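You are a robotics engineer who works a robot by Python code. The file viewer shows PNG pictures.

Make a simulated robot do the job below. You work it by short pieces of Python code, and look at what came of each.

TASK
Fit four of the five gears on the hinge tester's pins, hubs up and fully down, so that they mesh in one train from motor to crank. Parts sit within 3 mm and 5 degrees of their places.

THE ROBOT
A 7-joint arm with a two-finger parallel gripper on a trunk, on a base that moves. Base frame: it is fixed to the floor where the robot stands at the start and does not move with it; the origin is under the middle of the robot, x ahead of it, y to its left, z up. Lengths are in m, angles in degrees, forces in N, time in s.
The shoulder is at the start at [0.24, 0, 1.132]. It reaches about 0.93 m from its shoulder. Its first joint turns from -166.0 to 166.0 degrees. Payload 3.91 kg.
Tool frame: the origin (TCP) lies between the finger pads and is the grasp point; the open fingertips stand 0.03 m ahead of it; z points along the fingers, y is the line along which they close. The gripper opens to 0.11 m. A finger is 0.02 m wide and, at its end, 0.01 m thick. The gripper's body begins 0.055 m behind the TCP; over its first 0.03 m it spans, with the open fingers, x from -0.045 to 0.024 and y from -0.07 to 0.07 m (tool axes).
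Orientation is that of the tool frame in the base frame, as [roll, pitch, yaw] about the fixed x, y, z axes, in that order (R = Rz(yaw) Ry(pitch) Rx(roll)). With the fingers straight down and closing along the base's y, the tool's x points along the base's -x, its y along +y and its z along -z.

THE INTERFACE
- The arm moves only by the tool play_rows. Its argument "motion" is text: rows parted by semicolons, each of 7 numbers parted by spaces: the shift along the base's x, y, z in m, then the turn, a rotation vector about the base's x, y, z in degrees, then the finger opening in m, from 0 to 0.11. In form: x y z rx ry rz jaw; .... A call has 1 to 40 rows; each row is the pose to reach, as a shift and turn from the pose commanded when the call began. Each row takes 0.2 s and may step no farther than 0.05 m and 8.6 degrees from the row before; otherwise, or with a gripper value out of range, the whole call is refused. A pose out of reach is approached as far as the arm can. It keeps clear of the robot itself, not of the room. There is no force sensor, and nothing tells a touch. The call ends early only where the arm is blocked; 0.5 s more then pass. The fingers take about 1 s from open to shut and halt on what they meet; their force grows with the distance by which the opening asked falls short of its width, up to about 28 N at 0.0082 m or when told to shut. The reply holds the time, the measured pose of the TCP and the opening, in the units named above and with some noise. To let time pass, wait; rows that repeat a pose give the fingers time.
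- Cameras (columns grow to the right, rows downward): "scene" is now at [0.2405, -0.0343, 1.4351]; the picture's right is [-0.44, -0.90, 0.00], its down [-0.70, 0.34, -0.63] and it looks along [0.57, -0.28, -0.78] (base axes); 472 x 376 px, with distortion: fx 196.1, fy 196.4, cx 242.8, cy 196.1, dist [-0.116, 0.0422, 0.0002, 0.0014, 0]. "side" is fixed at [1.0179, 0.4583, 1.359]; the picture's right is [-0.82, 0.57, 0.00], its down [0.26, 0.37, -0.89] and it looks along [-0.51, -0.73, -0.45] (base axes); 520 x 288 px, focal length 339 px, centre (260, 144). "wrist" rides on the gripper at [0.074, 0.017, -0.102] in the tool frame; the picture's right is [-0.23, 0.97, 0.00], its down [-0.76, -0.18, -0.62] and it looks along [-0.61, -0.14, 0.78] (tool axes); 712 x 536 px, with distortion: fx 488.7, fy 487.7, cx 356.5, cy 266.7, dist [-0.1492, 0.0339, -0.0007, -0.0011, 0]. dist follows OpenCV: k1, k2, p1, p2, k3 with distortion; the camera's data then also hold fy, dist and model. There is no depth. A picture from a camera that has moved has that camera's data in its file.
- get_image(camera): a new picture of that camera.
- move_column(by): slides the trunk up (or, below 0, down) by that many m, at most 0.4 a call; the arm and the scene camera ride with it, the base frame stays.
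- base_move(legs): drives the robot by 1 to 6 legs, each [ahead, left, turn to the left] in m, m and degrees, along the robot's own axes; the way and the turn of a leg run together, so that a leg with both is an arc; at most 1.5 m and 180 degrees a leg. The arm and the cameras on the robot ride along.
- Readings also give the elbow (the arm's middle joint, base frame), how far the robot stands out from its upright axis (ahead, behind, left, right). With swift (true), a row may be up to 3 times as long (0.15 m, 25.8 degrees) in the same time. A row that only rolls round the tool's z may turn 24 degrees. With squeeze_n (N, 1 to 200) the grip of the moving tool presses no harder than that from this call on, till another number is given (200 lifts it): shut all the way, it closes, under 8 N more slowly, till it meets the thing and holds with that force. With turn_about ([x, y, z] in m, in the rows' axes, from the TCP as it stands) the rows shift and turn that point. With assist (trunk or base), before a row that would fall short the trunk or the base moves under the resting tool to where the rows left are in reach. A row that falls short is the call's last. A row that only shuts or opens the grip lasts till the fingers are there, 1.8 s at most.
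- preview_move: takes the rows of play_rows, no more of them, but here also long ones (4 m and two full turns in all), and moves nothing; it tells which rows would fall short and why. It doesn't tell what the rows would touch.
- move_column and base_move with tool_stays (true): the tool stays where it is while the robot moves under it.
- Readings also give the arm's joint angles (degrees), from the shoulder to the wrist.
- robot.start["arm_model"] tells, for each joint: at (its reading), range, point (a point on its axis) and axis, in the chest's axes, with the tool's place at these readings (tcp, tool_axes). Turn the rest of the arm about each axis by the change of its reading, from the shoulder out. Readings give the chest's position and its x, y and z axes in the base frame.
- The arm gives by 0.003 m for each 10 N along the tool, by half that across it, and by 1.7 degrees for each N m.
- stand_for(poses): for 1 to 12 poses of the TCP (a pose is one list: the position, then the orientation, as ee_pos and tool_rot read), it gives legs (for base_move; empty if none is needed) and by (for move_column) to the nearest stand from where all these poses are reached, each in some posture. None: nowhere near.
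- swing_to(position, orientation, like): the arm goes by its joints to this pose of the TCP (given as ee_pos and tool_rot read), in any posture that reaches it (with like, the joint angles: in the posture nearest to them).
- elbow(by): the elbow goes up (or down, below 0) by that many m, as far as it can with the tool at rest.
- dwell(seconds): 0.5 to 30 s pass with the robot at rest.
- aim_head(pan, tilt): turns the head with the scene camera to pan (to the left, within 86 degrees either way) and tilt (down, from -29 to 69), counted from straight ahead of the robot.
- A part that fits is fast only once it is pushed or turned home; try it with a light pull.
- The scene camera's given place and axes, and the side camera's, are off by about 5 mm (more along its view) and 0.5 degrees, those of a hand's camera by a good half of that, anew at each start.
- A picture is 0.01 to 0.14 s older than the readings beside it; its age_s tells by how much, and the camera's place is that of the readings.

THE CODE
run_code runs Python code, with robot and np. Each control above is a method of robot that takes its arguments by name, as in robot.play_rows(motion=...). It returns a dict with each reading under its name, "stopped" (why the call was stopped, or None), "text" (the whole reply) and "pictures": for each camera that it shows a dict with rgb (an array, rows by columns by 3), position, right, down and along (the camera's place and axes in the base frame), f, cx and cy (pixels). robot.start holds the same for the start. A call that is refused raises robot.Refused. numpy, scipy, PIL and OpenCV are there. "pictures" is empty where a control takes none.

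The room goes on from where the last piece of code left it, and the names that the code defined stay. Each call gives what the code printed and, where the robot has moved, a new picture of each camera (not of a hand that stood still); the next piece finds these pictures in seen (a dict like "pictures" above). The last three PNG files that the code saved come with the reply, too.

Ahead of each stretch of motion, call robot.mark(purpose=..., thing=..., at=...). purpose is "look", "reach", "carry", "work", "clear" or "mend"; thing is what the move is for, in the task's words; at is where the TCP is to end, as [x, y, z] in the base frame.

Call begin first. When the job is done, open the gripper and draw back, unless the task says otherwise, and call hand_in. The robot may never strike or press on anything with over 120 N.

Request:
begin()

```text
The code runs in /workdir/runs/start0.
time: 0.0
ee_pos: [0.3755, -0.2736, 1.1658]
tool_rot: [179.9, 0.0, 180.0]
gripper_width: 0.1098
joint angles: [-4.7, 106.3, 55.2, 126.4, 55.1, 105.9, 48.1]
elbow: [0.5798, -0.0007, 1.2515]
trunk travel left (down, up): [-0.647, 0.035]
robot x, y, heading: [0.0014, 0.0017, -0.1]
stands out: [0.657, 0.34, 0.34, 0.344]
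chest position: [0.1395, -0.0, 1.1323]
chest axes: [[1.0, 0.0, 0.0], [0.0, 1.0, 0.0], [0.0, 0.0, 1.0]]
head pan, tilt: [-26.0, 50.9]
at 0 s; pictures: scene, wrist, side
```

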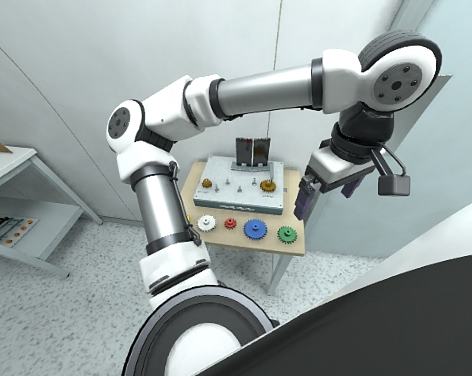

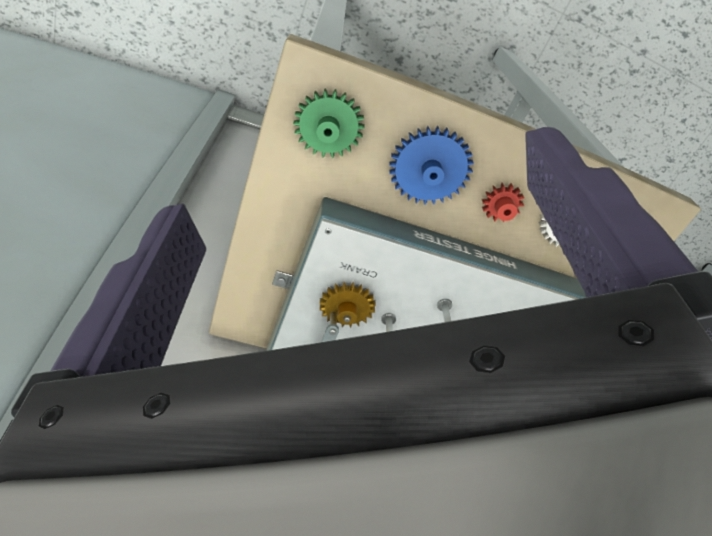

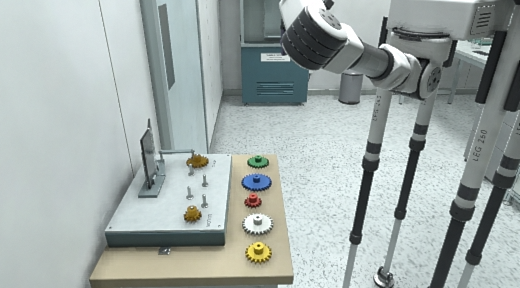

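```python
import cv2, json
from PIL import Image
s=robot.start
for k,v in s.items():
    if k!='pictures': print(k, v)
for n,p in s['pictures'].items():
    print(n,{k:v for k,v in p.items() if k!='rgb'}, p['rgb'].shape)
def up(rgb,box,sc,name):
    x0,y0,x1,y1=box
    im=cv2.resize(rgb[y0:y1,x0:x1],None,fx=sc,fy=sc,interpolation=cv2.INTER_CUBIC)
    Image.fromarray(im).save(name)
P0=s['pictures']
up(P0['scene']['rgb'],(170,125,320,265),7,'a.png')
up(P0['side']['rgb'],(85,110,305,288),5,'b.png')
up(P0['wrist']['rgb'],(250,60,600,360),3,'c.png')
```

```text
stopped None
text time: 0.0
ee_pos: [0.3755, -0.2736, 1.1658]
tool_rot: [179.9, 0.0, 180.0]
gripper_width: 0.1098
joint angles: [-4.7, 106.3, 55.2, 126.4, 55.1, 105.9, 48.1]
elbow: [0.5798, -0.0007, 1.2515]
trunk travel left (down, up): [-0.647, 0.035]
robot x, y, heading: [0.0014, 0.0017, -0.1]
stands out: [0.657, 0.34, 0.34, 0.344]
chest position: [0.1395, -0.0, 1.1323]
chest axes: [[1.0, 0.0, 0.0], [0.0, 1.0, 0.0], [0.0, 0.0, 1.0]]
head pan, tilt: [-26.0, 50.9]
time 0.0
ee_pos [0.3755, -0.2736, 1.1658]
tool_rot [179.9, 0.0, 180.0]
gripper_width 0.1098
joint angles [-4.7, 106.3, 55.2, 126.4, 55.1, 105.9, 48.1]
elbow [0.5798, -0.0007, 1.2515]
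trunk travel left (down, up) [-0.647, 0.035]
robot x, y, heading [0.0014, 0.0017, -0.1]
stands out [0.657, 0.34, 0.34, 0.344]
chest position [0.1395, -0.0, 1.1323]
chest axes [[1.0, 0.0, 0.0], [0.0, 1.0, 0.0], [0.0, 0.0, 1.0]]
head pan, tilt [-26.0, 50.9]
arm_model {'at': [-4.67, 106.28, 55.21, 126.4, 55.06, 105.92, 48.1], 'range': [[-164.0, 164.0], [-66.0, 124.0], [-147.0, 147.0], [2.0, 147.0], [-164.0, 164.0], [-115.0, 115.0], [-172.0, 172.0]], 'point': [[0.1, 0.0, 0.1], [0.1, 0.0, 0.0], [0.2033, 0.0084, 0.0303], [0.4411, -0.0012, 0.1203], [0.3924, -0.0988, 0.1713], [0.2352, -0.274, 0.2385], [0.2351, -0.274, 0.1685]], 'axis': [[0.0, 0.0, -1.0], [0.0815, -0.9967, 0.0], [0.9567, 0.0782, 0.2804], [0.276, -0.5499, -0.7883], [-0.6423, -0.7157, 0.2744], [0.7442, -0.6679, 0.0], [-0.0001, -0.0001, -1.0]], 'slides': [False, False, False, False, False, False, False], 'tcp': [0.2351, -0.274, 0.0335], 'tool_axes': [[-1.0, 0.0, 0.0001], [0.0, 1.0, -0.0001], [-0.0001, -0.0001, -1.0]]}
scene {'position': array([ 0.2405, -0.0343,  1.4351]), 'right': array([-0.4385, -0.8987,  0.    ]), 'down': array([-0.6975,  0.3403, -0.6306]), 'along': array([ 0.5667, -0.2765, -0.7761]), 'f': 196.1, 'cx': 242.8, 'cy': 196.1, 'fy': 196.4, 'dist': array([-0.116 ,  0.0422,  0.0002,  0.0014,  0.    ]), 'model': 'radial', 'age_s': 0.021} (376, 472, 3)
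wrist {'position': array([ 0.3023, -0.256 ,  1.2666]), 'right': array([ 2.278e-01,  9.737e-01, -1.000e-04]), 'down': array([ 0.7612, -0.178 ,  0.6237]), 'along': array([ 0.6072, -0.1421, -0.7817]), 'f': 488.7, 'cx': 356.5, 'cy': 266.7, 'fy': 487.7, 'dist': array([-0.1492,  0.0339, -0.0007, -0.0011,  0.    ]), 'model': 'radial', 'age_s': 0.041} (536, 712, 3)
side {'position': array([1.0179, 0.4583, 1.359 ]), 'right': array([-0.822 ,  0.5696,  0.    ]), 'down': array([ 0.2586,  0.3731, -0.891 ]), 'along': array([-0.5075, -0.7324, -0.454 ]), 'f': 339.0, 'cx': 260.0, 'cy': 144.0, 'age_s': 0.087} (288, 520, 3)
at 0 s; pictures: a.png, b.png, c.png
```

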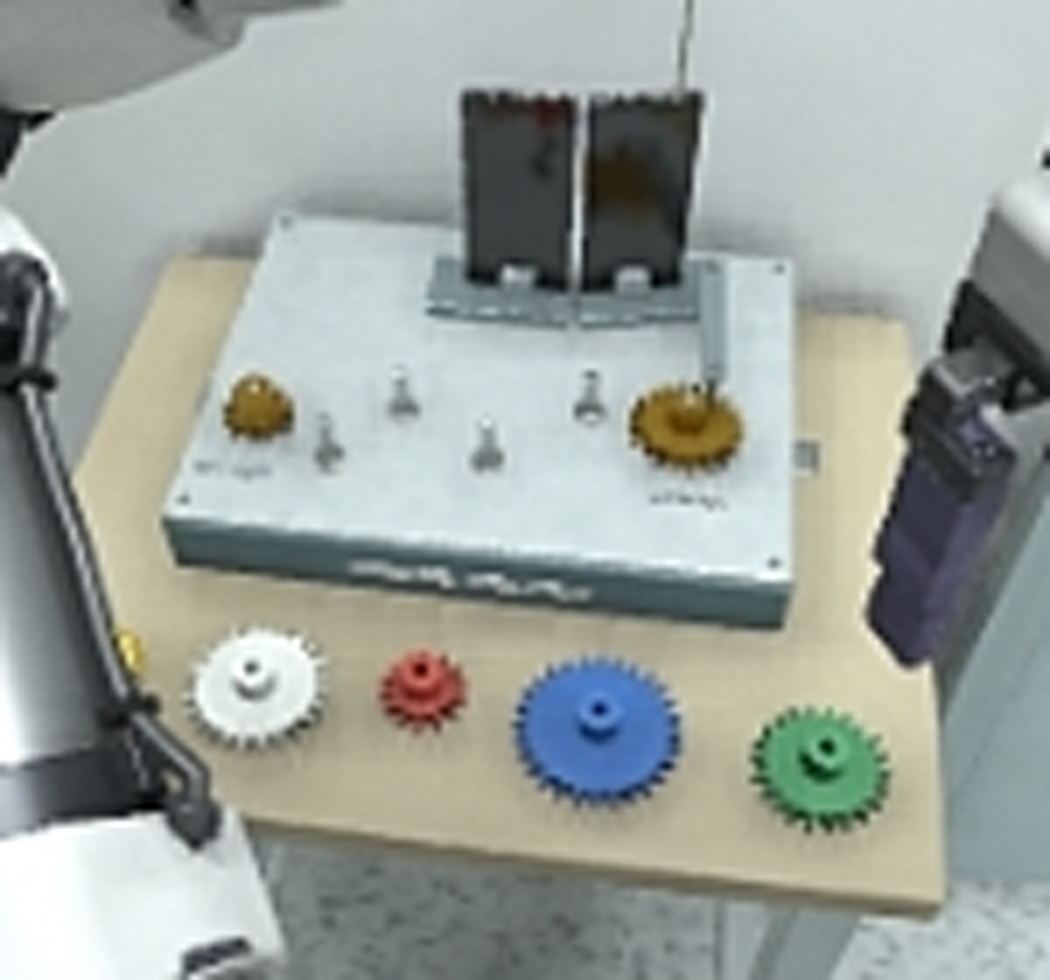

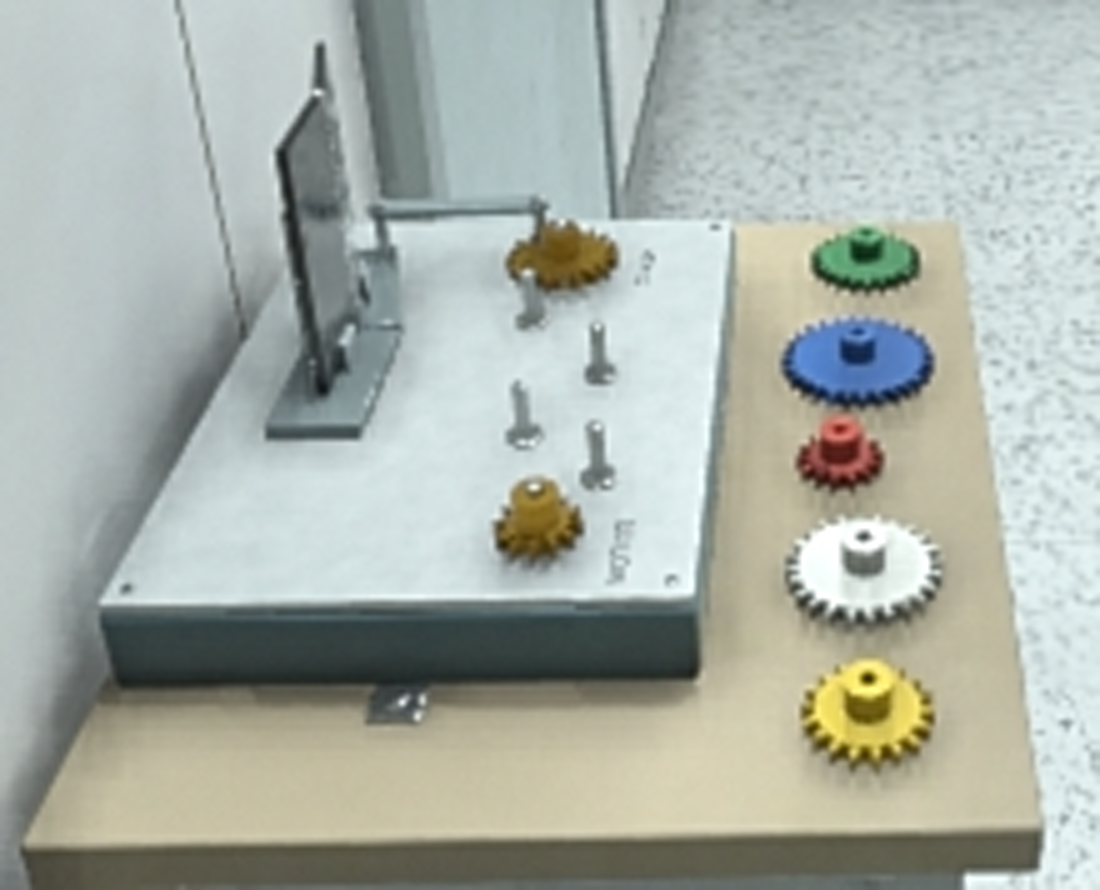

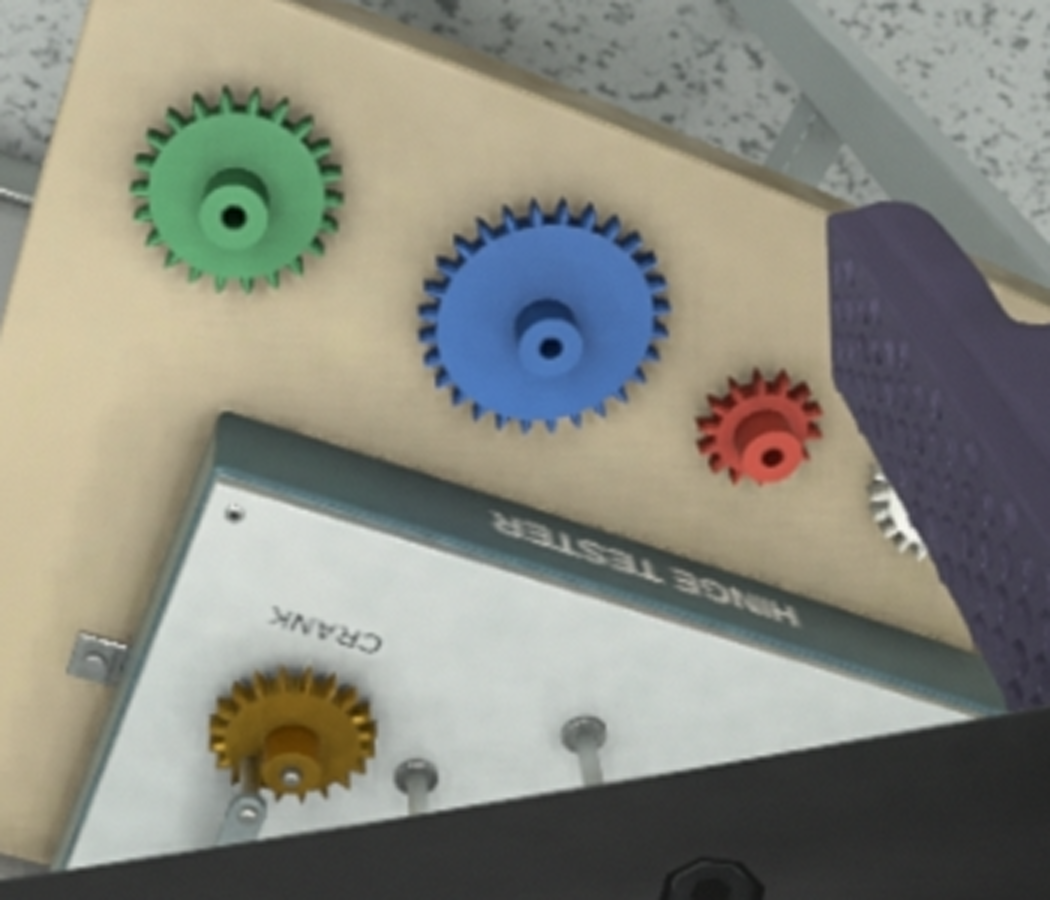

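```python
from scipy.optimize import least_squares
from scipy.spatial.transform import Rotation as Rot
def KD(p):
    K=np.array([[p['f'],0,p['cx']],[0,p.get('fy',p['f']),p['cy']],[0,0,1.]])
    return K,np.array(p.get('dist',np.zeros(5)),float)
def Rc(p):
    M=np.array([p['right'],p['down'],p['along']],float).T
    U,_,Vt=np.linalg.svd(M); return U@Vt
def ray(p,uv):
    K,D=KD(p)
    x=cv2.undistortPointsIter(np.array(uv,float).reshape(-1,1,2),K,D,None,None,(3,50,1e-9)).reshape(-1,2)
    d=np.c_[x,np.ones(len(x))]@Rc(p).T
    d/=np.linalg.norm(d,axis=1)[:,None]
    return d[0] if np.ndim(uv)==1 else d
def proj(p,X):
    K,D=KD(p); X=np.array(X,float)
    Y=(X.reshape(-1,3)-p['position'])@Rc(p)
    x=Y[:,0]/Y[:,2]; y=Y[:,1]/Y[:,2]; r2=x*x+y*y
    k=1+D[0]*r2+D[1]*r2*r2
    xd=x*k+2*D[2]*x*y+D[3]*(r2+2*x*x); yd=y*k+D[2]*(r2+2*y*y)+2*D[3]*x*y
    uv=np.c_[K[0,0]*xd+K[0,2],K[1,1]*yd+K[1,2]]
    return uv[0] if X.ndim==1 else uv
def onz(p,uv,z):
    d=ray(p,uv); o=np.array(p['position'])
    t=(z-o[2])/d[...,2]
    return o+d*np.asarray(t)[...,None]
def tri(obs):
    A=np.zeros((3,3));b=np.zeros(3)
    for p,uv in obs:
        d=ray(p,uv);M=np.eye(3)-np.outer(d,d);A+=M;b+=M@p['position']
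    X=np.linalg.solve(A,b)
    return X,[np.round(proj(p,X)-uv,1) for p,uv in obs]
def px(box,sc,u,v): return np.array([box[0]+(u+.5)/sc-.5,box[1]+(v+.5)/sc-.5])
A=lambda u,v:(P0['scene'],px((170,125),7,u,v))
B=lambda u,v:(P0['side'],px((85,110),5,u,v))
C=lambda u,v:(P0['wrist'],px((250,60),3,u,v))
pts={'green top':[A(827,747),B(868,232),C(233,216)],
'blue top':[A(598,709),B(858,331),C(550,347)],
'red top':[A(422,667),B(841,428),C(772,457)],
'white top':[A(251,667),B(863,537)],
'crank top':[A(690,400),B(561,226),C(291,777)],
'motor top':[A(255,386),B(535,488)],
'p1 base':[A(329,456),B(598,478)],'p2 base':[A(404,406),B(524,436)],
'p3 base':[A(487,460),B(601,374),C(584,733)],'p4 base':[A(590,408),B(531,317),C(416,776)],
'p1 top':[A(324,418),B(595,425)],'p2 top':[A(401,372),B(518,384)],'p3 top':[A(487,424),B(597,326)],'p4 top':[A(592,372),B(528,272)],
'screwFR':[A(774,563),B(715,227),C(234,514)],'screwFL':[A(183,498),B(671,580)],'screwBL':[A(286,222),B(126,588)],
'table corner':[A(945,897),B(958,222),(P0['wrist'],np.array([287,38]))]}
for k,o in pts.items():
    X,r=tri(o);print(k,np.round(X,4),r)
```

```text
green top [ 0.4764 -0.3263  0.8271] [array([ 0.1, -1.3]), array([1.2, 0.8]), array([-1.2, -0.4])]
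blue top [ 0.547  -0.2341  0.8256] [array([ 0.4, -1.1]), array([1.3, 0.8]), array([-0.4, -0. ])]
red top [ 0.6084 -0.1618  0.8255] [array([ 0.2, -0.7]), array([1. , 0.6]), array([-0.5,  0.1])]
white top [ 0.6485 -0.0818  0.8241] [array([ 0.4, -0.8]), array([1.2, 0.7])]
crank top [ 0.6732 -0.3557  0.879 ] [array([-0. , -1.1]), array([1.4, 1.1]), array([-1.5,  0.4])]
motor top [ 0.7895 -0.1411  0.8777] [array([ 0.3, -0.7]), array([1.1, 0.9])]
p1 base [ 0.7471 -0.1667  0.8487] [array([ 0.3, -0.8]), array([1.1, 0.9])]
p2 base [ 0.7628 -0.2196  0.8492] [array([ 0.2, -0.6]), array([0.8, 0.7])]
p3 base [ 0.7051 -0.2456  0.8493] [array([ 0.2, -0.9]), array([1.4, 1. ]), array([-0.9,  0.5])]
p4 base [ 0.7128 -0.3151  0.8513] [array([ 0. , -0.7]), array([1.6, 1.3]), array([-1.7,  1.8])]
p1 top [ 0.7466 -0.1668  0.8802] [array([ 0.3, -0.7]), array([0.9, 0.8])]
p2 top [ 0.7621 -0.2197  0.8795] [array([ 0.3, -0.9]), array([1.1, 1. ])]
p3 top [ 0.7051 -0.2469  0.8789] [array([ 0.4, -1. ]), array([1.1, 1. ])]
p4 top [ 0.7131 -0.3163  0.8811] [array([ 0.3, -0.9]), array([1. , 0.9])]
screwFR [ 0.5735 -0.352   0.8492] [array([-0.1, -1.1]), array([1.3, 0.9]), array([-1.8,  0.2])]
screwFL [ 0.7535 -0.0816  0.8486] [array([ 0.3, -0.7]), array([1. , 0.7])]
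screwBL [ 0.9558 -0.2156  0.8473] [array([ 0.2, -0.8]), array([1.2, 1.2])]
table corner [ 0.3898 -0.3435  0.8003] [array([-0.1, -1.1]), array([1.2, 0.6]), array([-2.1,  0.3])]
at 0 s; pictures: none, as the robot has not moved
```

```python
def rect(p,c,z,half=0.055,res=0.00025,yaw=0):
    n=int(round(2*half/res)); g=(np.arange(n)-(n-1)/2)*res
    # image right = -y, image up = +x (seen from above)
    U,V=np.meshgrid(g,g)
    X=np.c_[c[0]-V.ravel(),c[1]-U.ravel(),np.full(n*n,z)]
    uv=proj(p,X).reshape(n,n,2).astype(np.float32)
    return cv2.remap(p['rgb'],uv[...,0],uv[...,1],cv2.INTER_CUBIC)
def grab(cam):
    return robot.get_image(camera=cam)['pictures'][cam]
def avg(cam,n=6):
    ps=[grab(cam) for _ in range(n)]
    p=dict(ps[0]); p['rgb']=np.clip(np.mean([q['rgb'] for q in ps],0)+.5,0,255).astype(np.uint8)
    for k in ('position','right','down','along'): p[k]=np.mean([q[k] for q in ps],0)
    p['all']=ps
    return p
W0=avg('wrist');S0=avg('side');H0=avg('scene')
for q in W0['all']: print(q['position'],q['along'],q['age_s'])
r=robot.get_image(camera='wrist'); print(r['text'])
G={'green':(0.4764,-0.3263),'blue':(0.547,-0.2341),'red':(0.6084,-0.1618),'white':(0.6485,-0.0818)}
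G['yellow']=onz(S0,px((85,110),5,868,678),0.8241)[:2]; print(G['yellow'])
row1=np.hstack([rect(W0,G[k],0.81,res=0.0003) for k in ('green','blue','red')]+[rect(W0,(0.6732,-0.3557),0.861,res=0.0003)])
row2=np.hstack([rect(S0,G[k],0.808,res=0.0003) for k in ('white','yellow','red')]+[rect(S0,(0.7895,-0.1411),0.861,res=0.0003)])
Image.fromarray(np.vstack([row1,row2])).save('a.png')
up(S0['rgb'],(170,140,290,275),8,'b.png')
```

```text
[ 0.3023 -0.256   1.2666] [ 0.6072 -0.1421 -0.7817] 0.041
[ 0.3023 -0.256   1.2666] [ 0.6072 -0.1421 -0.7817] 0.041
[ 0.3023 -0.256   1.2666] [ 0.6072 -0.1421 -0.7817] 0.041
[ 0.3023 -0.256   1.2666] [ 0.6072 -0.1421 -0.7817] 0.041
[ 0.3023 -0.256   1.2666] [ 0.6072 -0.1421 -0.7817] 0.041
[ 0.3023 -0.256   1.2666] [ 0.6072 -0.1421 -0.7817] 0.041
taken
[ 0.70145681 -0.00530758]
at 0 s; pictures: a.png, b.png
```

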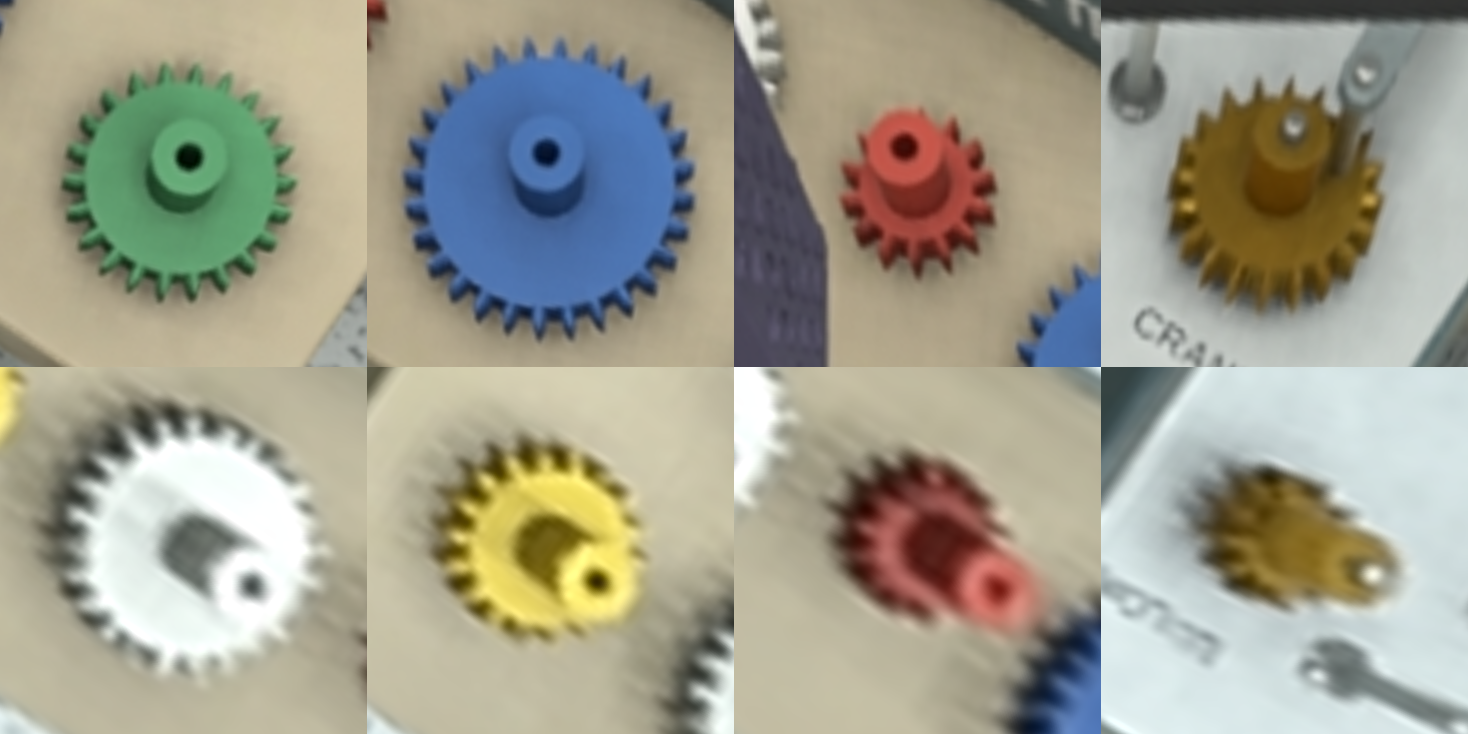

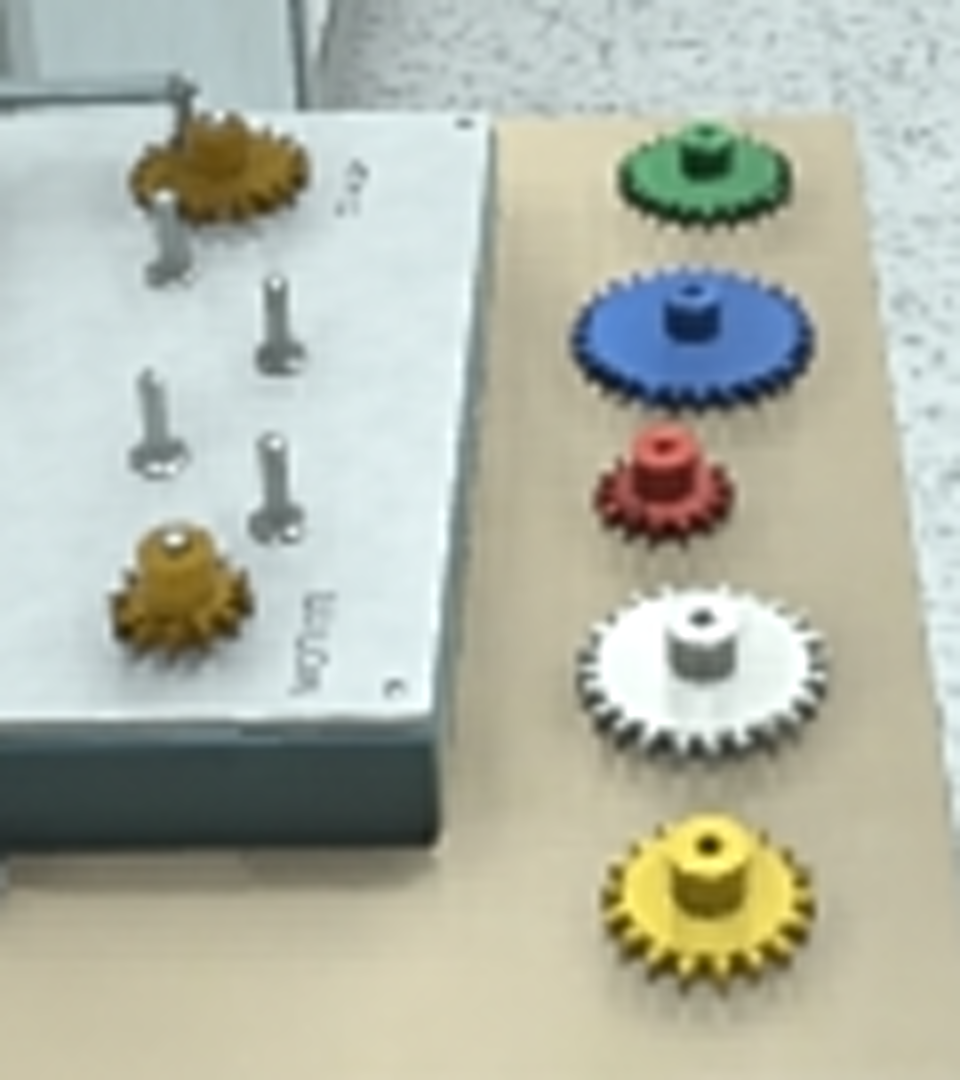

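```python
def polar(p,c,z,rs,n=720):
    a=np.arange(n)*2*np.pi/n
    X=np.stack([c[0]+np.outer(rs,np.cos(a)),c[1]+np.outer(rs,np.sin(a)),np.full((len(rs),n),z)],-1)
    uv=proj(p,X.reshape(-1,3)).reshape(len(rs),n,2).astype(np.float32)
    return cv2.remap(p['rgb'].astype(np.float32),uv[...,0],uv[...,1],cv2.INTER_CUBIC)
for k,p,c,z,r in [('green',W0,(0.4765,-0.3250),0.808,.032),('blue',W0,(0.5465,-0.2338),0.808,.041),('red',W0,(0.6083,-0.1615),0.808,.021),('white',S0,(0.650,-0.082),0.806,.036),('yellow',S0,(0.703,-0.005),0.806,.027),('crank',W0,(0.671,-0.354),0.86,.030),('motor',S0,(0.791,-0.141),0.859,.018)]:
    I=polar(p,c,z,np.linspace(r-.001,r+.001,3)).mean(0)
    F=np.linalg.norm(np.abs(np.fft.rfft(I,axis=0)),axis=1); F[:9]=0
    o=np.argsort(-F)[:3];print(k,o,np.round(F[o]))
def Rtool(yaw): return Rot.from_euler('xyz',[180,0,yaw],degrees=True).as_matrix()
Rt0=Rtool(180); camR_t=Rt0.T@Rc(W0); cam_t=np.array([0.074,0.017,-0.102])
def fakecam(pos,yaw):
    R=Rtool(yaw);M=R@camR_t
    q={k:W0[k] for k in('f','fy','cx','cy','dist')}
    q.update(position=np.array(pos)+R@cam_t,right=M[:,0],down=M[:,1],along=M[:,2]);return q
T={k:tri(o)[0] for k,o in pts.items()}
T['yellow top']=np.r_[G['yellow'],0.824]
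ims=[]
for pos,yaw in [((0.615,-0.16,1.04),150),((0.66,-0.11,0.99),150)]:
    q=fakecam(pos,yaw);im=W0['rgb'].copy()
    for k,X in T.items():
        u=proj(q,X)
        if abs(u).max()<2000:
            cv2.circle(im,tuple(int(a) for a in u),3,(255,0,0),-1);cv2.putText(im,k,(int(u[0])+4,int(u[1])),0,0.35,(255,0,255))
    ims.append(im)
Image.fromarray(np.hstack(ims)).save('a.png')
for nm,o in {'hinge top L':[A(465,95),B(281,150)],'hinge top R':[A(703,95),B(320,45)],'crankpin':[A(711,378),B(540,204),C(247,810)],'link far':[A(712,266),B(378,209)]}.items(): print(nm,tri(o))
print(robot.preview_move(motion="0.24 0.114 -0.126 0 0 -30 0.11; 0.326 0.268 -0.33 0 0 -34 0.05; 0.326 0.268 -0.24 0 0 -34 0.02; 0.337 -0.042 -0.24 0 0 -34 0.02; 0.337 -0.042 -0.28 0 0 -34 0.02; 0.1 -0.052 -0.33 0 0 -34 0.02")['text'])
```

```text
green [22 21 23] [12060.  6675.  6161.]
blue [27 28 29] [12720. 10767.  7260.]
red [13 15 14] [13151.  4310.  4302.]
white [22 21 24] [12623.  8342.  6271.]
yellow [17 16 18] [20110.  9834.  6768.]
crank [19 20 22] [11857.  6085.  4937.]
motor [10 11 14] [7145. 3268. 2506.]
hinge top L (array([ 0.83653556, -0.29715696,  0.99717666]), [array([ 0.3, -1.3]), array([1.4, 1.7])])
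hinge top R (array([ 0.77877998, -0.41546624,  0.99711938]), [array([ 0.3, -1.2]), array([1.1, 1.4])])
crankpin (array([ 0.6777915 , -0.37253559,  0.88685871]), [array([ 0.3, -1.5]), array([1.4, 1.3]), array([-0.6, -0.3])])
link far (array([ 0.75816985, -0.42304805,  0.88586744]), [array([ 0.4, -1.2]), array([1.2, 1.3])])
every row is in reach
at 0 s; pictures: scene, wrist, side, a.png
```

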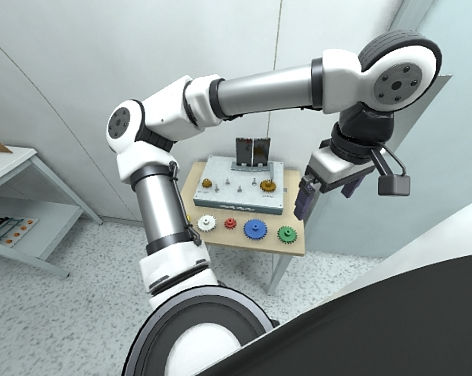

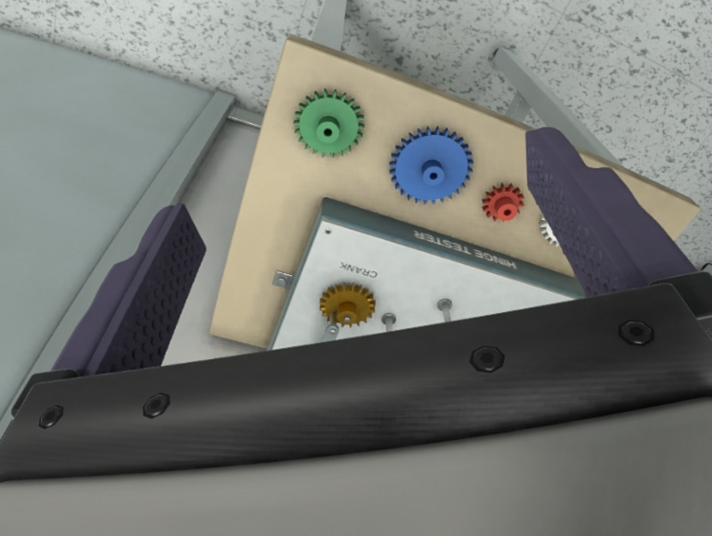

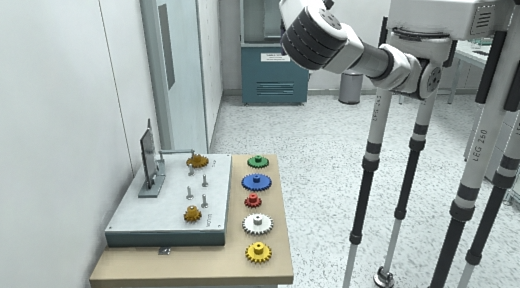

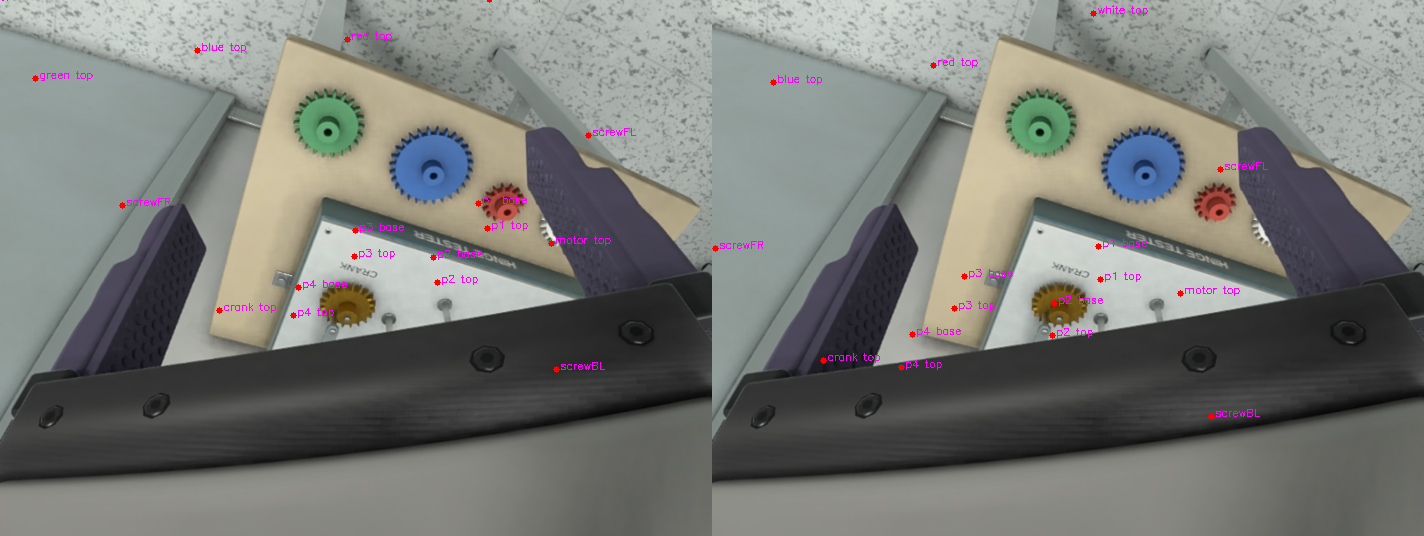

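```python
cmd={'p':np.array([0.3755,-0.2736,1.1658]),'yaw':180.0,'jaw':0.11}
LOG=[]
def rows_for(wps,v=0.04,w=7.5,ease=True):
    # wps: list of (pos,yaw,jaw); smooth path through them
    from scipy.interpolate import PchipInterpolator
    Q=np.array([np.r_[cmd['p'],cmd['yaw'],cmd['jaw']]]+[np.r_[p,y,j] for p,y,j in wps])
    seg=np.maximum(np.maximum(np.linalg.norm(np.diff(Q[:,:3],axis=0),axis=1)/v,np.abs(np.diff(Q[:,3]))/w),1e-3)
    s=np.r_[0,np.cumsum(seg)]; f=PchipInterpolator(s,Q)
    n=max(1,int(np.ceil(s[-1])))
    while True:
        t=np.arange(1,n+1)/n
        if ease and n>2: t=0.5*t+0.5*(3*t**2-2*t**3)
        R=f(t*s[-1]); D=np.diff(np.vstack([Q[0],R]),axis=0)
        if np.linalg.norm(D[:,:3],axis=1).max()<=min(0.049,v*1.25) and np.abs(D[:,3]).max()<=8.4: return R
        n+=1
def play(R,**kw):
    R=np.array(R,float)
    txt='; '.join('%.5f %.5f %.5f 0 0 %.3f %.4f'%(*(r[:3]-cmd['p']),r[3]-cmd['yaw'],min(0.11,max(0,r[4]))) for r in R)
    r=robot.play_rows(motion=txt,**kw)
    cmd.update(p=R[-1,:3].copy(),yaw=R[-1,3],jaw=R[-1,4])
    LOG.append((dict(cmd),r))
    print('rows',len(R),'stopped',r['stopped'],'cmd',np.round(cmd['p'],4),round(cmd['yaw'],2),'| ee',r['ee_pos'],r['tool_rot'],'w',r['gripper_width'],'t',r['time'])
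    if r['stopped']: print(r['text'])
    return r
def go(wps,v=0.04,w=7.5,**kw): return play(rows_for(wps,v,w),**kw)
V={'W0':W0}
robot.mark(purpose='reach',thing='yellow gear',at=[0.702,-0.005,0.838])
r=go([((0.612,-0.185,1.04),150,0.11)])
print(r['text'])
V['W1']=grab('wrist'); print({k:v for k,v in V['W1'].items() if k!='rgb'})
up(V['W1']['rgb'],(180,140,600,370),3,'a.png')
```

```text
rows 8 stopped None cmd [ 0.612 -0.185  1.04 ] 150.0 | ee [0.6111, -0.1853, 1.0387] [-179.9, 0.1, 150.1] w 0.1098 t 2.2
time: 2.2
ee_pos: [0.6111, -0.1853, 1.0387]
tool_rot: [-179.9, 0.1, 150.1]
gripper_width: 0.1098
joint angles: [-33.2, 96.4, 76.5, 118.4, 77.8, 98.6, 123.1]
elbow: [0.5573, 0.1666, 1.1819]
joints allow a turn about the tool's z of: [50.0, -300.0]
trunk travel left (down, up): [-0.647, 0.035]
robot x, y, heading: [0.0014, 0.0017, -0.1]
stands out: [0.66, 0.34, 0.34, 0.34]
chest position: [0.1405, 0.0005, 1.1336]
chest axes: [[1.0, 0.0, 0.0001], [0.0, 1.0, -0.0001], [-0.0001, 0.0001, 1.0]]
head pan, tilt: [-26.0, 50.9]
{'position': array([ 0.5559, -0.1337,  1.1424]), 'right': array([ 0.6825,  0.7309, -0.0015]), 'down': array([ 0.571 , -0.5319,  0.6254]), 'along': array([ 0.4562, -0.4277, -0.7803]), 'f': 488.7, 'cx': 356.5, 'cy': 266.7, 'fy': 487.7, 'dist': array([-0.1492,  0.0339, -0.0007, -0.0011,  0.    ]), 'model': 'radial', 'age_s': 0.029}
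at 2 s; pictures: scene, wrist, side, a.png
```

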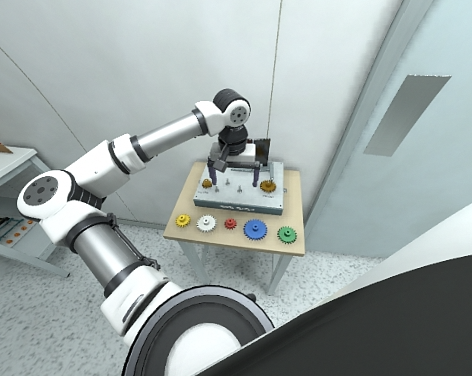

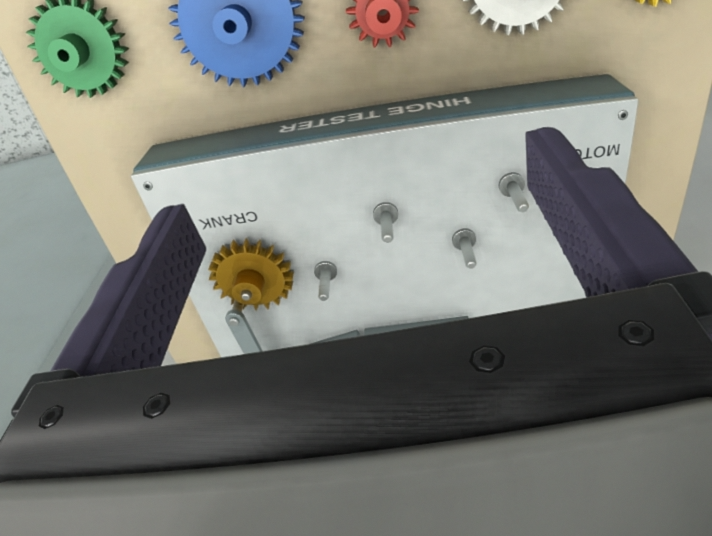

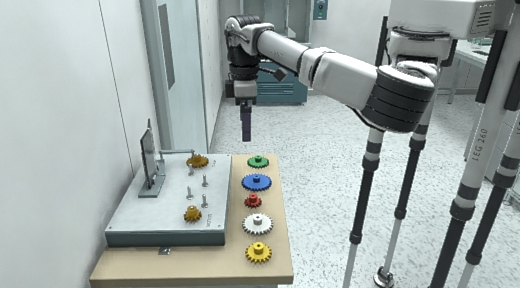

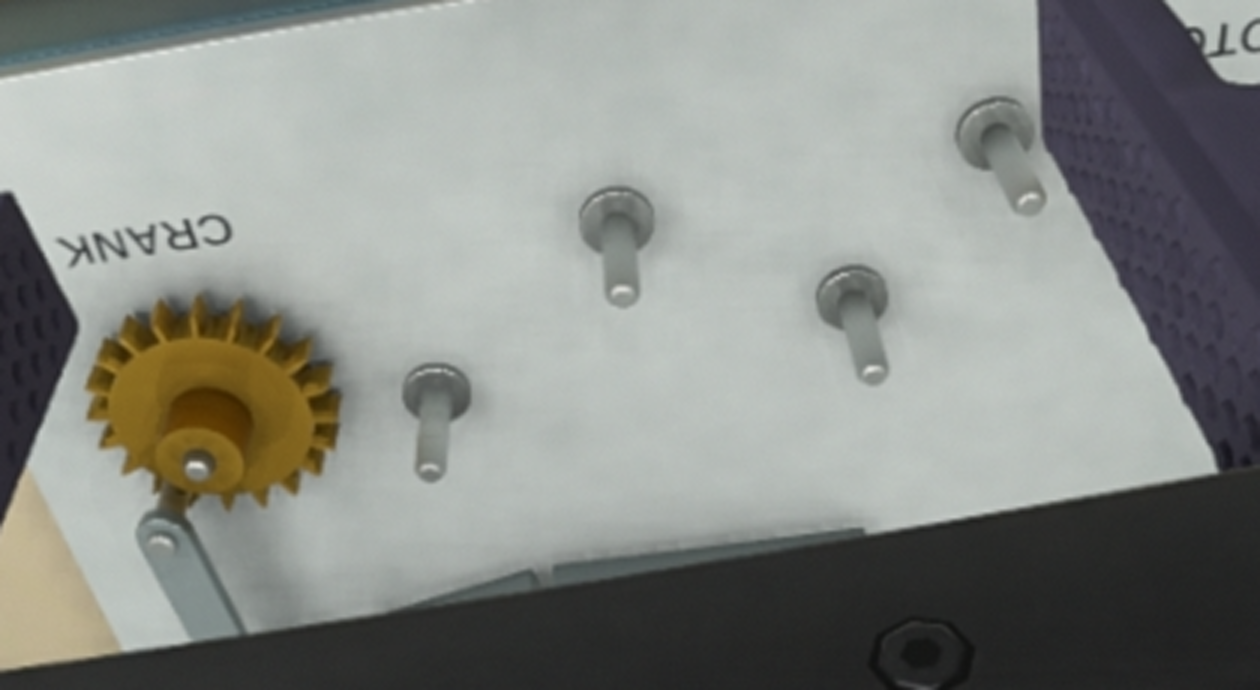

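```python
V['W1']=avg('wrist',4); V['H1']=avg('scene',4); V['S1']=avg('side',4)
for q in V['W1']['all']: print(q['position'],q['along'],q['age_s'])
r=go([((0.672,-0.105,0.985),150,0.11)])
V['W2']=avg('wrist',4)
for q in V['W2']['all']: print(q['position'],q['along'],q['age_s'])
up(V['W2']['rgb'],(180,140,600,370),3,'a.png')
```

```text
[ 0.5559 -0.1337  1.1424] [ 0.4562 -0.4277 -0.7803] 0.029
[ 0.5559 -0.1337  1.1424] [ 0.4562 -0.4277 -0.7803] 0.029
[ 0.5559 -0.1337  1.1424] [ 0.4562 -0.4277 -0.7803] 0.029
[ 0.5559 -0.1337  1.1424] [ 0.4562 -0.4277 -0.7803] 0.029
rows 3 stopped None cmd [ 0.672 -0.105  0.985] 150.0 | ee [0.6708, -0.1041, 0.9855] [-179.9, 0.0, 150.1] w 0.1098 t 3.3
[ 0.6169 -0.0535  1.0873] [ 0.4559 -0.427  -0.7808] 0.042
[ 0.6169 -0.0535  1.0873] [ 0.4559 -0.427  -0.7808] 0.042
[ 0.6169 -0.0535  1.0873] [ 0.4559 -0.427  -0.7808] 0.042
[ 0.6169 -0.0535  1.0873] [ 0.4559 -0.427  -0.7808] 0.042
at 3 s; pictures: scene, wrist, side, a.png
```

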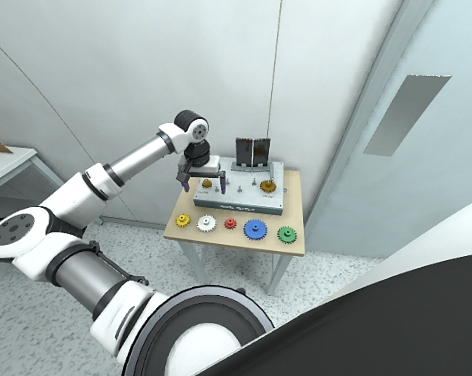

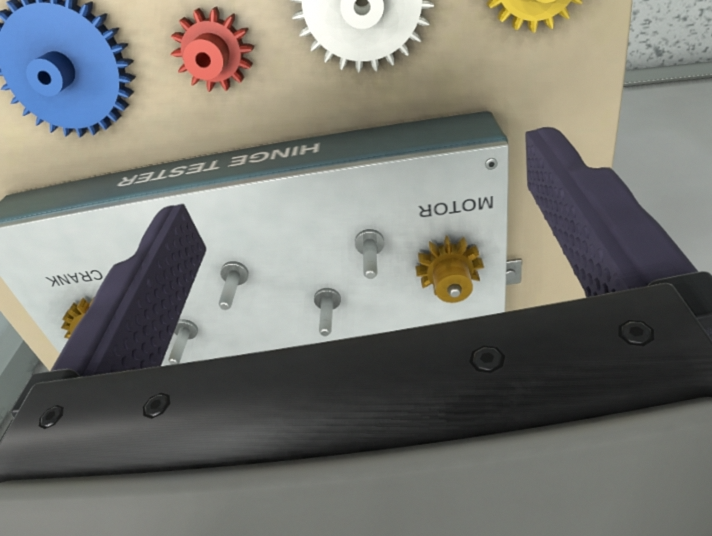

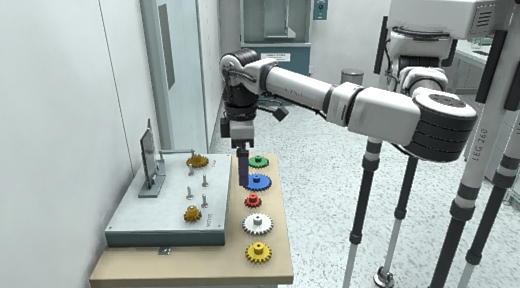

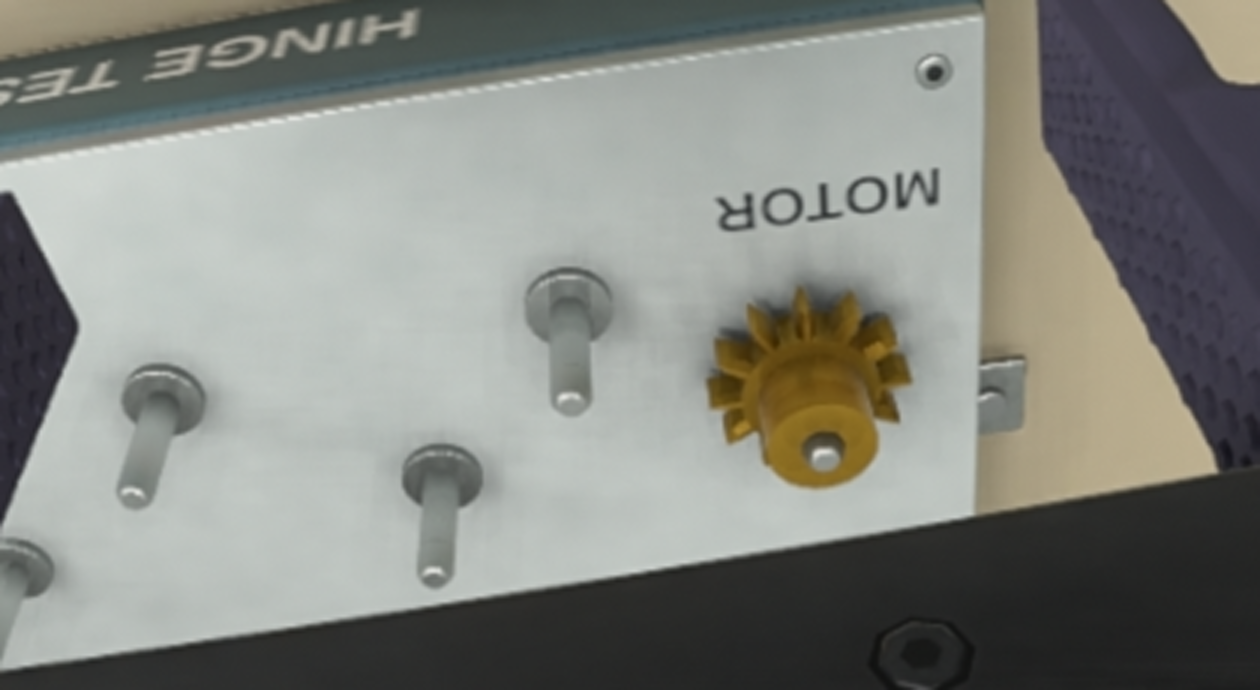

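```python
D3=lambda u,v:px((180,140),3,u,v)
obs={ # name: {view:uv}
'green':{'W0':px((250,60),3,233,216),'W1':[63,55]},
'blue':{'W0':px((250,60),3,550,347),'W1':[230,25],'W2':[43,77]},
'red':{'W0':px((250,60),3,772,457),'W1':[384,15],'W2':[203,60]},
'sFR':{'W0':px((250,60),3,234,514),'W1':[147.5,186]},
'sFL':{'W1':[622.5,114.5],'W2':D3(934,72)},
'p1t':{'W1':D3(1029,199),'W2':D3(571,398)},
'p2t':{'W1':D3(873,370),'W2':D3(435,571)},
'p3t':{'W1':D3(623,291),'W2':D3(135,492)},
'crt':{'W0':px((250,60),3,291,777),'W1':D3(198,465)},
}
def darkc(p,uv,r=6):
    g=p['rgb'].astype(float).max(2); u,v=int(round(uv[0])),int(round(uv[1]))
    w=g[max(v-r,0):v+r+1,u-r:u+r+1]; lo=w.min(); hi=np.percentile(w,75)
    m=np.clip((lo+0.6*(hi-lo)-w),0,None); m=np.minimum(m,0.35*(hi-lo))
    yy,xx=np.mgrid[max(v-r,0):v+r+1,u-r:u+r+1]
    return np.array([(m*xx).sum(),(m*yy).sum()])/m.sum()
for k in('green','blue','red'):
    for vw in obs[k]:
        n=darkc(V[vw],obs[k][vw],5 if vw=='W0' else 8);print(k,vw,obs[k][vw],n);obs[k][vw]=n
for k,o in obs.items():
    X,r=tri([(V[vw],np.array(uv,float)) for vw,uv in o.items()]);print(k,np.round(X,4),r)
up(V['W2']['rgb'],(0,0,300,150),4,'a.png')
up(V['W2']['rgb'],(280,0,600,100),4,'b.png')
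up(V['H1']['rgb'],(165,160,315,260),8,'c.png')
```

```text
green W0 [327.33333333 131.66666667] [327.46411693 131.9437686 ]
green W1 [63, 55] [62.84817627 55.04584597]
blue W0 [433.         175.33333333] [433.06400614 175.52171911]
blue W1 [230, 25] [229.37767679  26.02115979]
blue W2 [43, 77] [43.88021053 77.2816351 ]
red W0 [507. 212.] [506.96113127 212.05959873]
red W1 [384, 15] [383.06925512  15.65747375]
red W2 [203, 60] [202.50148124  59.52641804]
green [ 0.479  -0.3265  0.8244] [array([-0.5,  0.7]), array([ 0.1, -1.3])]
blue [ 0.5496 -0.2346  0.822 ] [array([-1. ,  0.4]), array([ 2.3, -0.5]), array([-1.9, -0.9])]
red [ 0.6108 -0.1616  0.8225] [array([-0.9,  0.3]), array([ 2. , -0.4]), array([-1.3, -1.1])]
sFR [ 0.5745 -0.3508  0.8492] [array([-0.4,  0.8]), array([ 0.1, -1.3])]
sFL [ 0.7553 -0.0818  0.8453] [array([0.1, 0.3]), array([-0.1, -0.4])]
p1t [ 0.7489 -0.1668  0.875 ] [array([0. , 0.1]), array([-0. , -0.1])]
p2t [ 0.7653 -0.2196  0.8739] [array([-0.1, -0.1]), array([0.1, 0.1])]
p3t [ 0.7084 -0.2483  0.8734] [array([0. , 0.1]), array([-0. , -0.1])]
crt [ 0.6732 -0.3542  0.8794] [array([-0.2,  0.5]), array([-0. , -0.8])]
at 3 s; pictures: a.png, b.png, c.png
```

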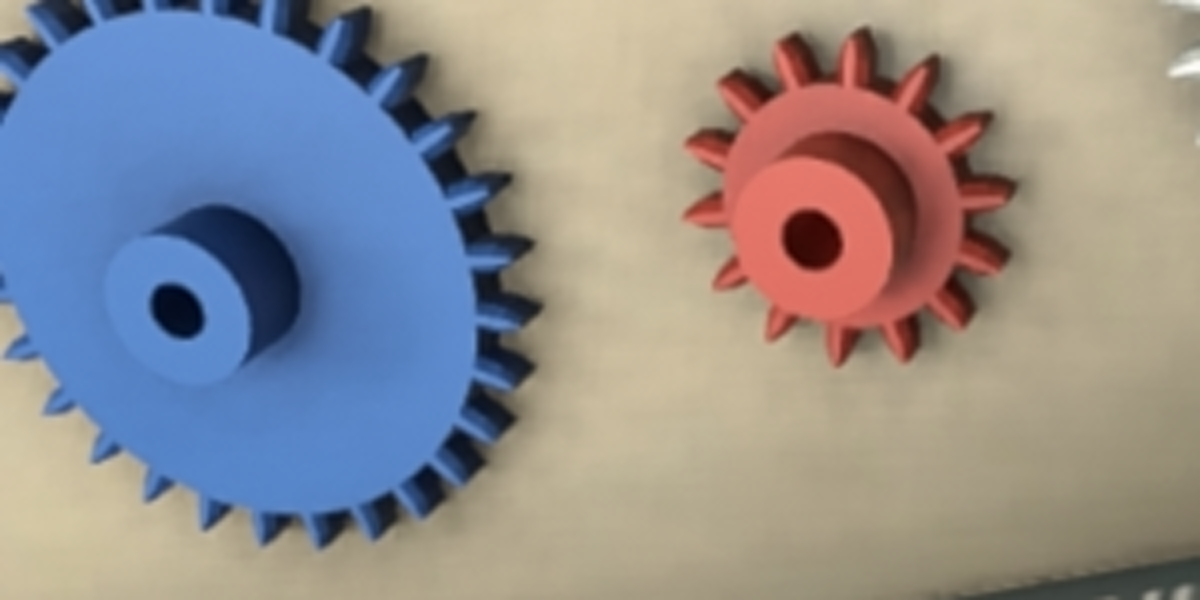

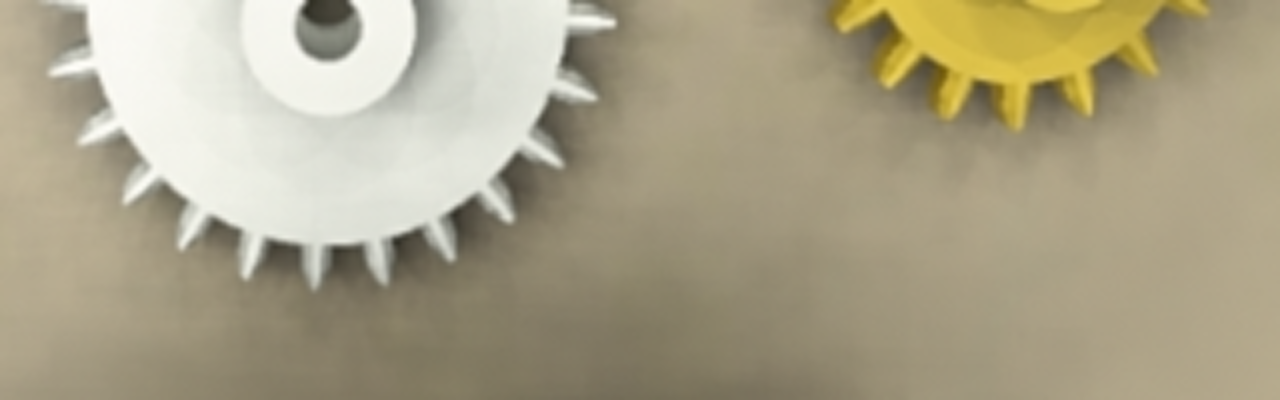

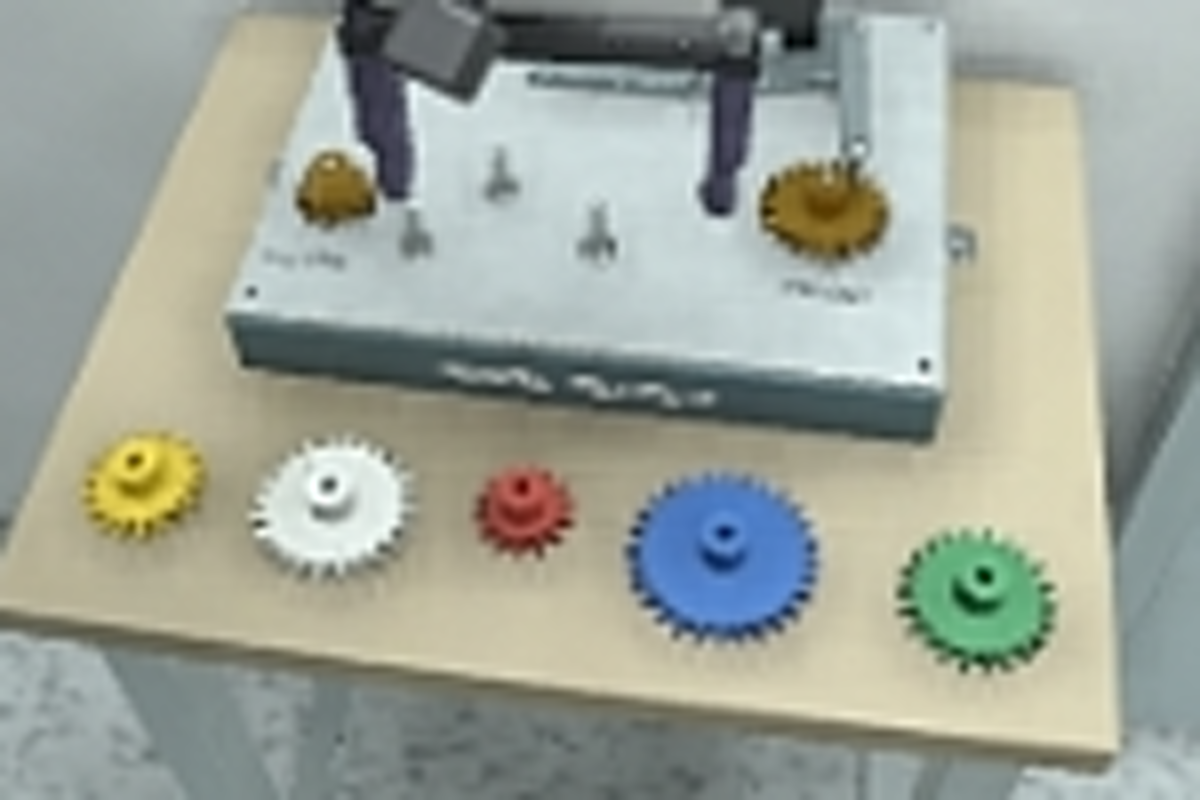

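```python
print(tri([(V['H1'],px((165,160),8,134,461)),(S0,px((170,140),8,708,846))]), tri([(V['H1'],px((165,160),8,521,485)),(S0,px((170,140),8,665,446))]))
r=go([((0.697,-0.025,0.925),150,0.07),((0.7035,-0.005,0.882),150,0.05)])
V['W3']=avg('wrist',3)
print(V['W3']['position'])
up(V['W3']['rgb'],(200,20,560,340),3,'a.png')
```

```text
(array([ 0.70050994, -0.00279735,  0.82330924]), [array([ 0.4, -0.7]), array([1.1, 0.7])]) (array([ 0.60873589, -0.16185218,  0.82499725]), [array([ 0.4, -0.8]), array([1. , 0.6])])
rows 4 stopped None cmd [ 0.7035 -0.005   0.882 ] 150.0 | ee [0.7012, -0.0052, 0.8796] [-180.0, -0.1, 150.1] w 0.0499 t 4.5
[0.6474 0.0459 0.9828]
at 4 s; pictures: scene, wrist, side, a.png
```

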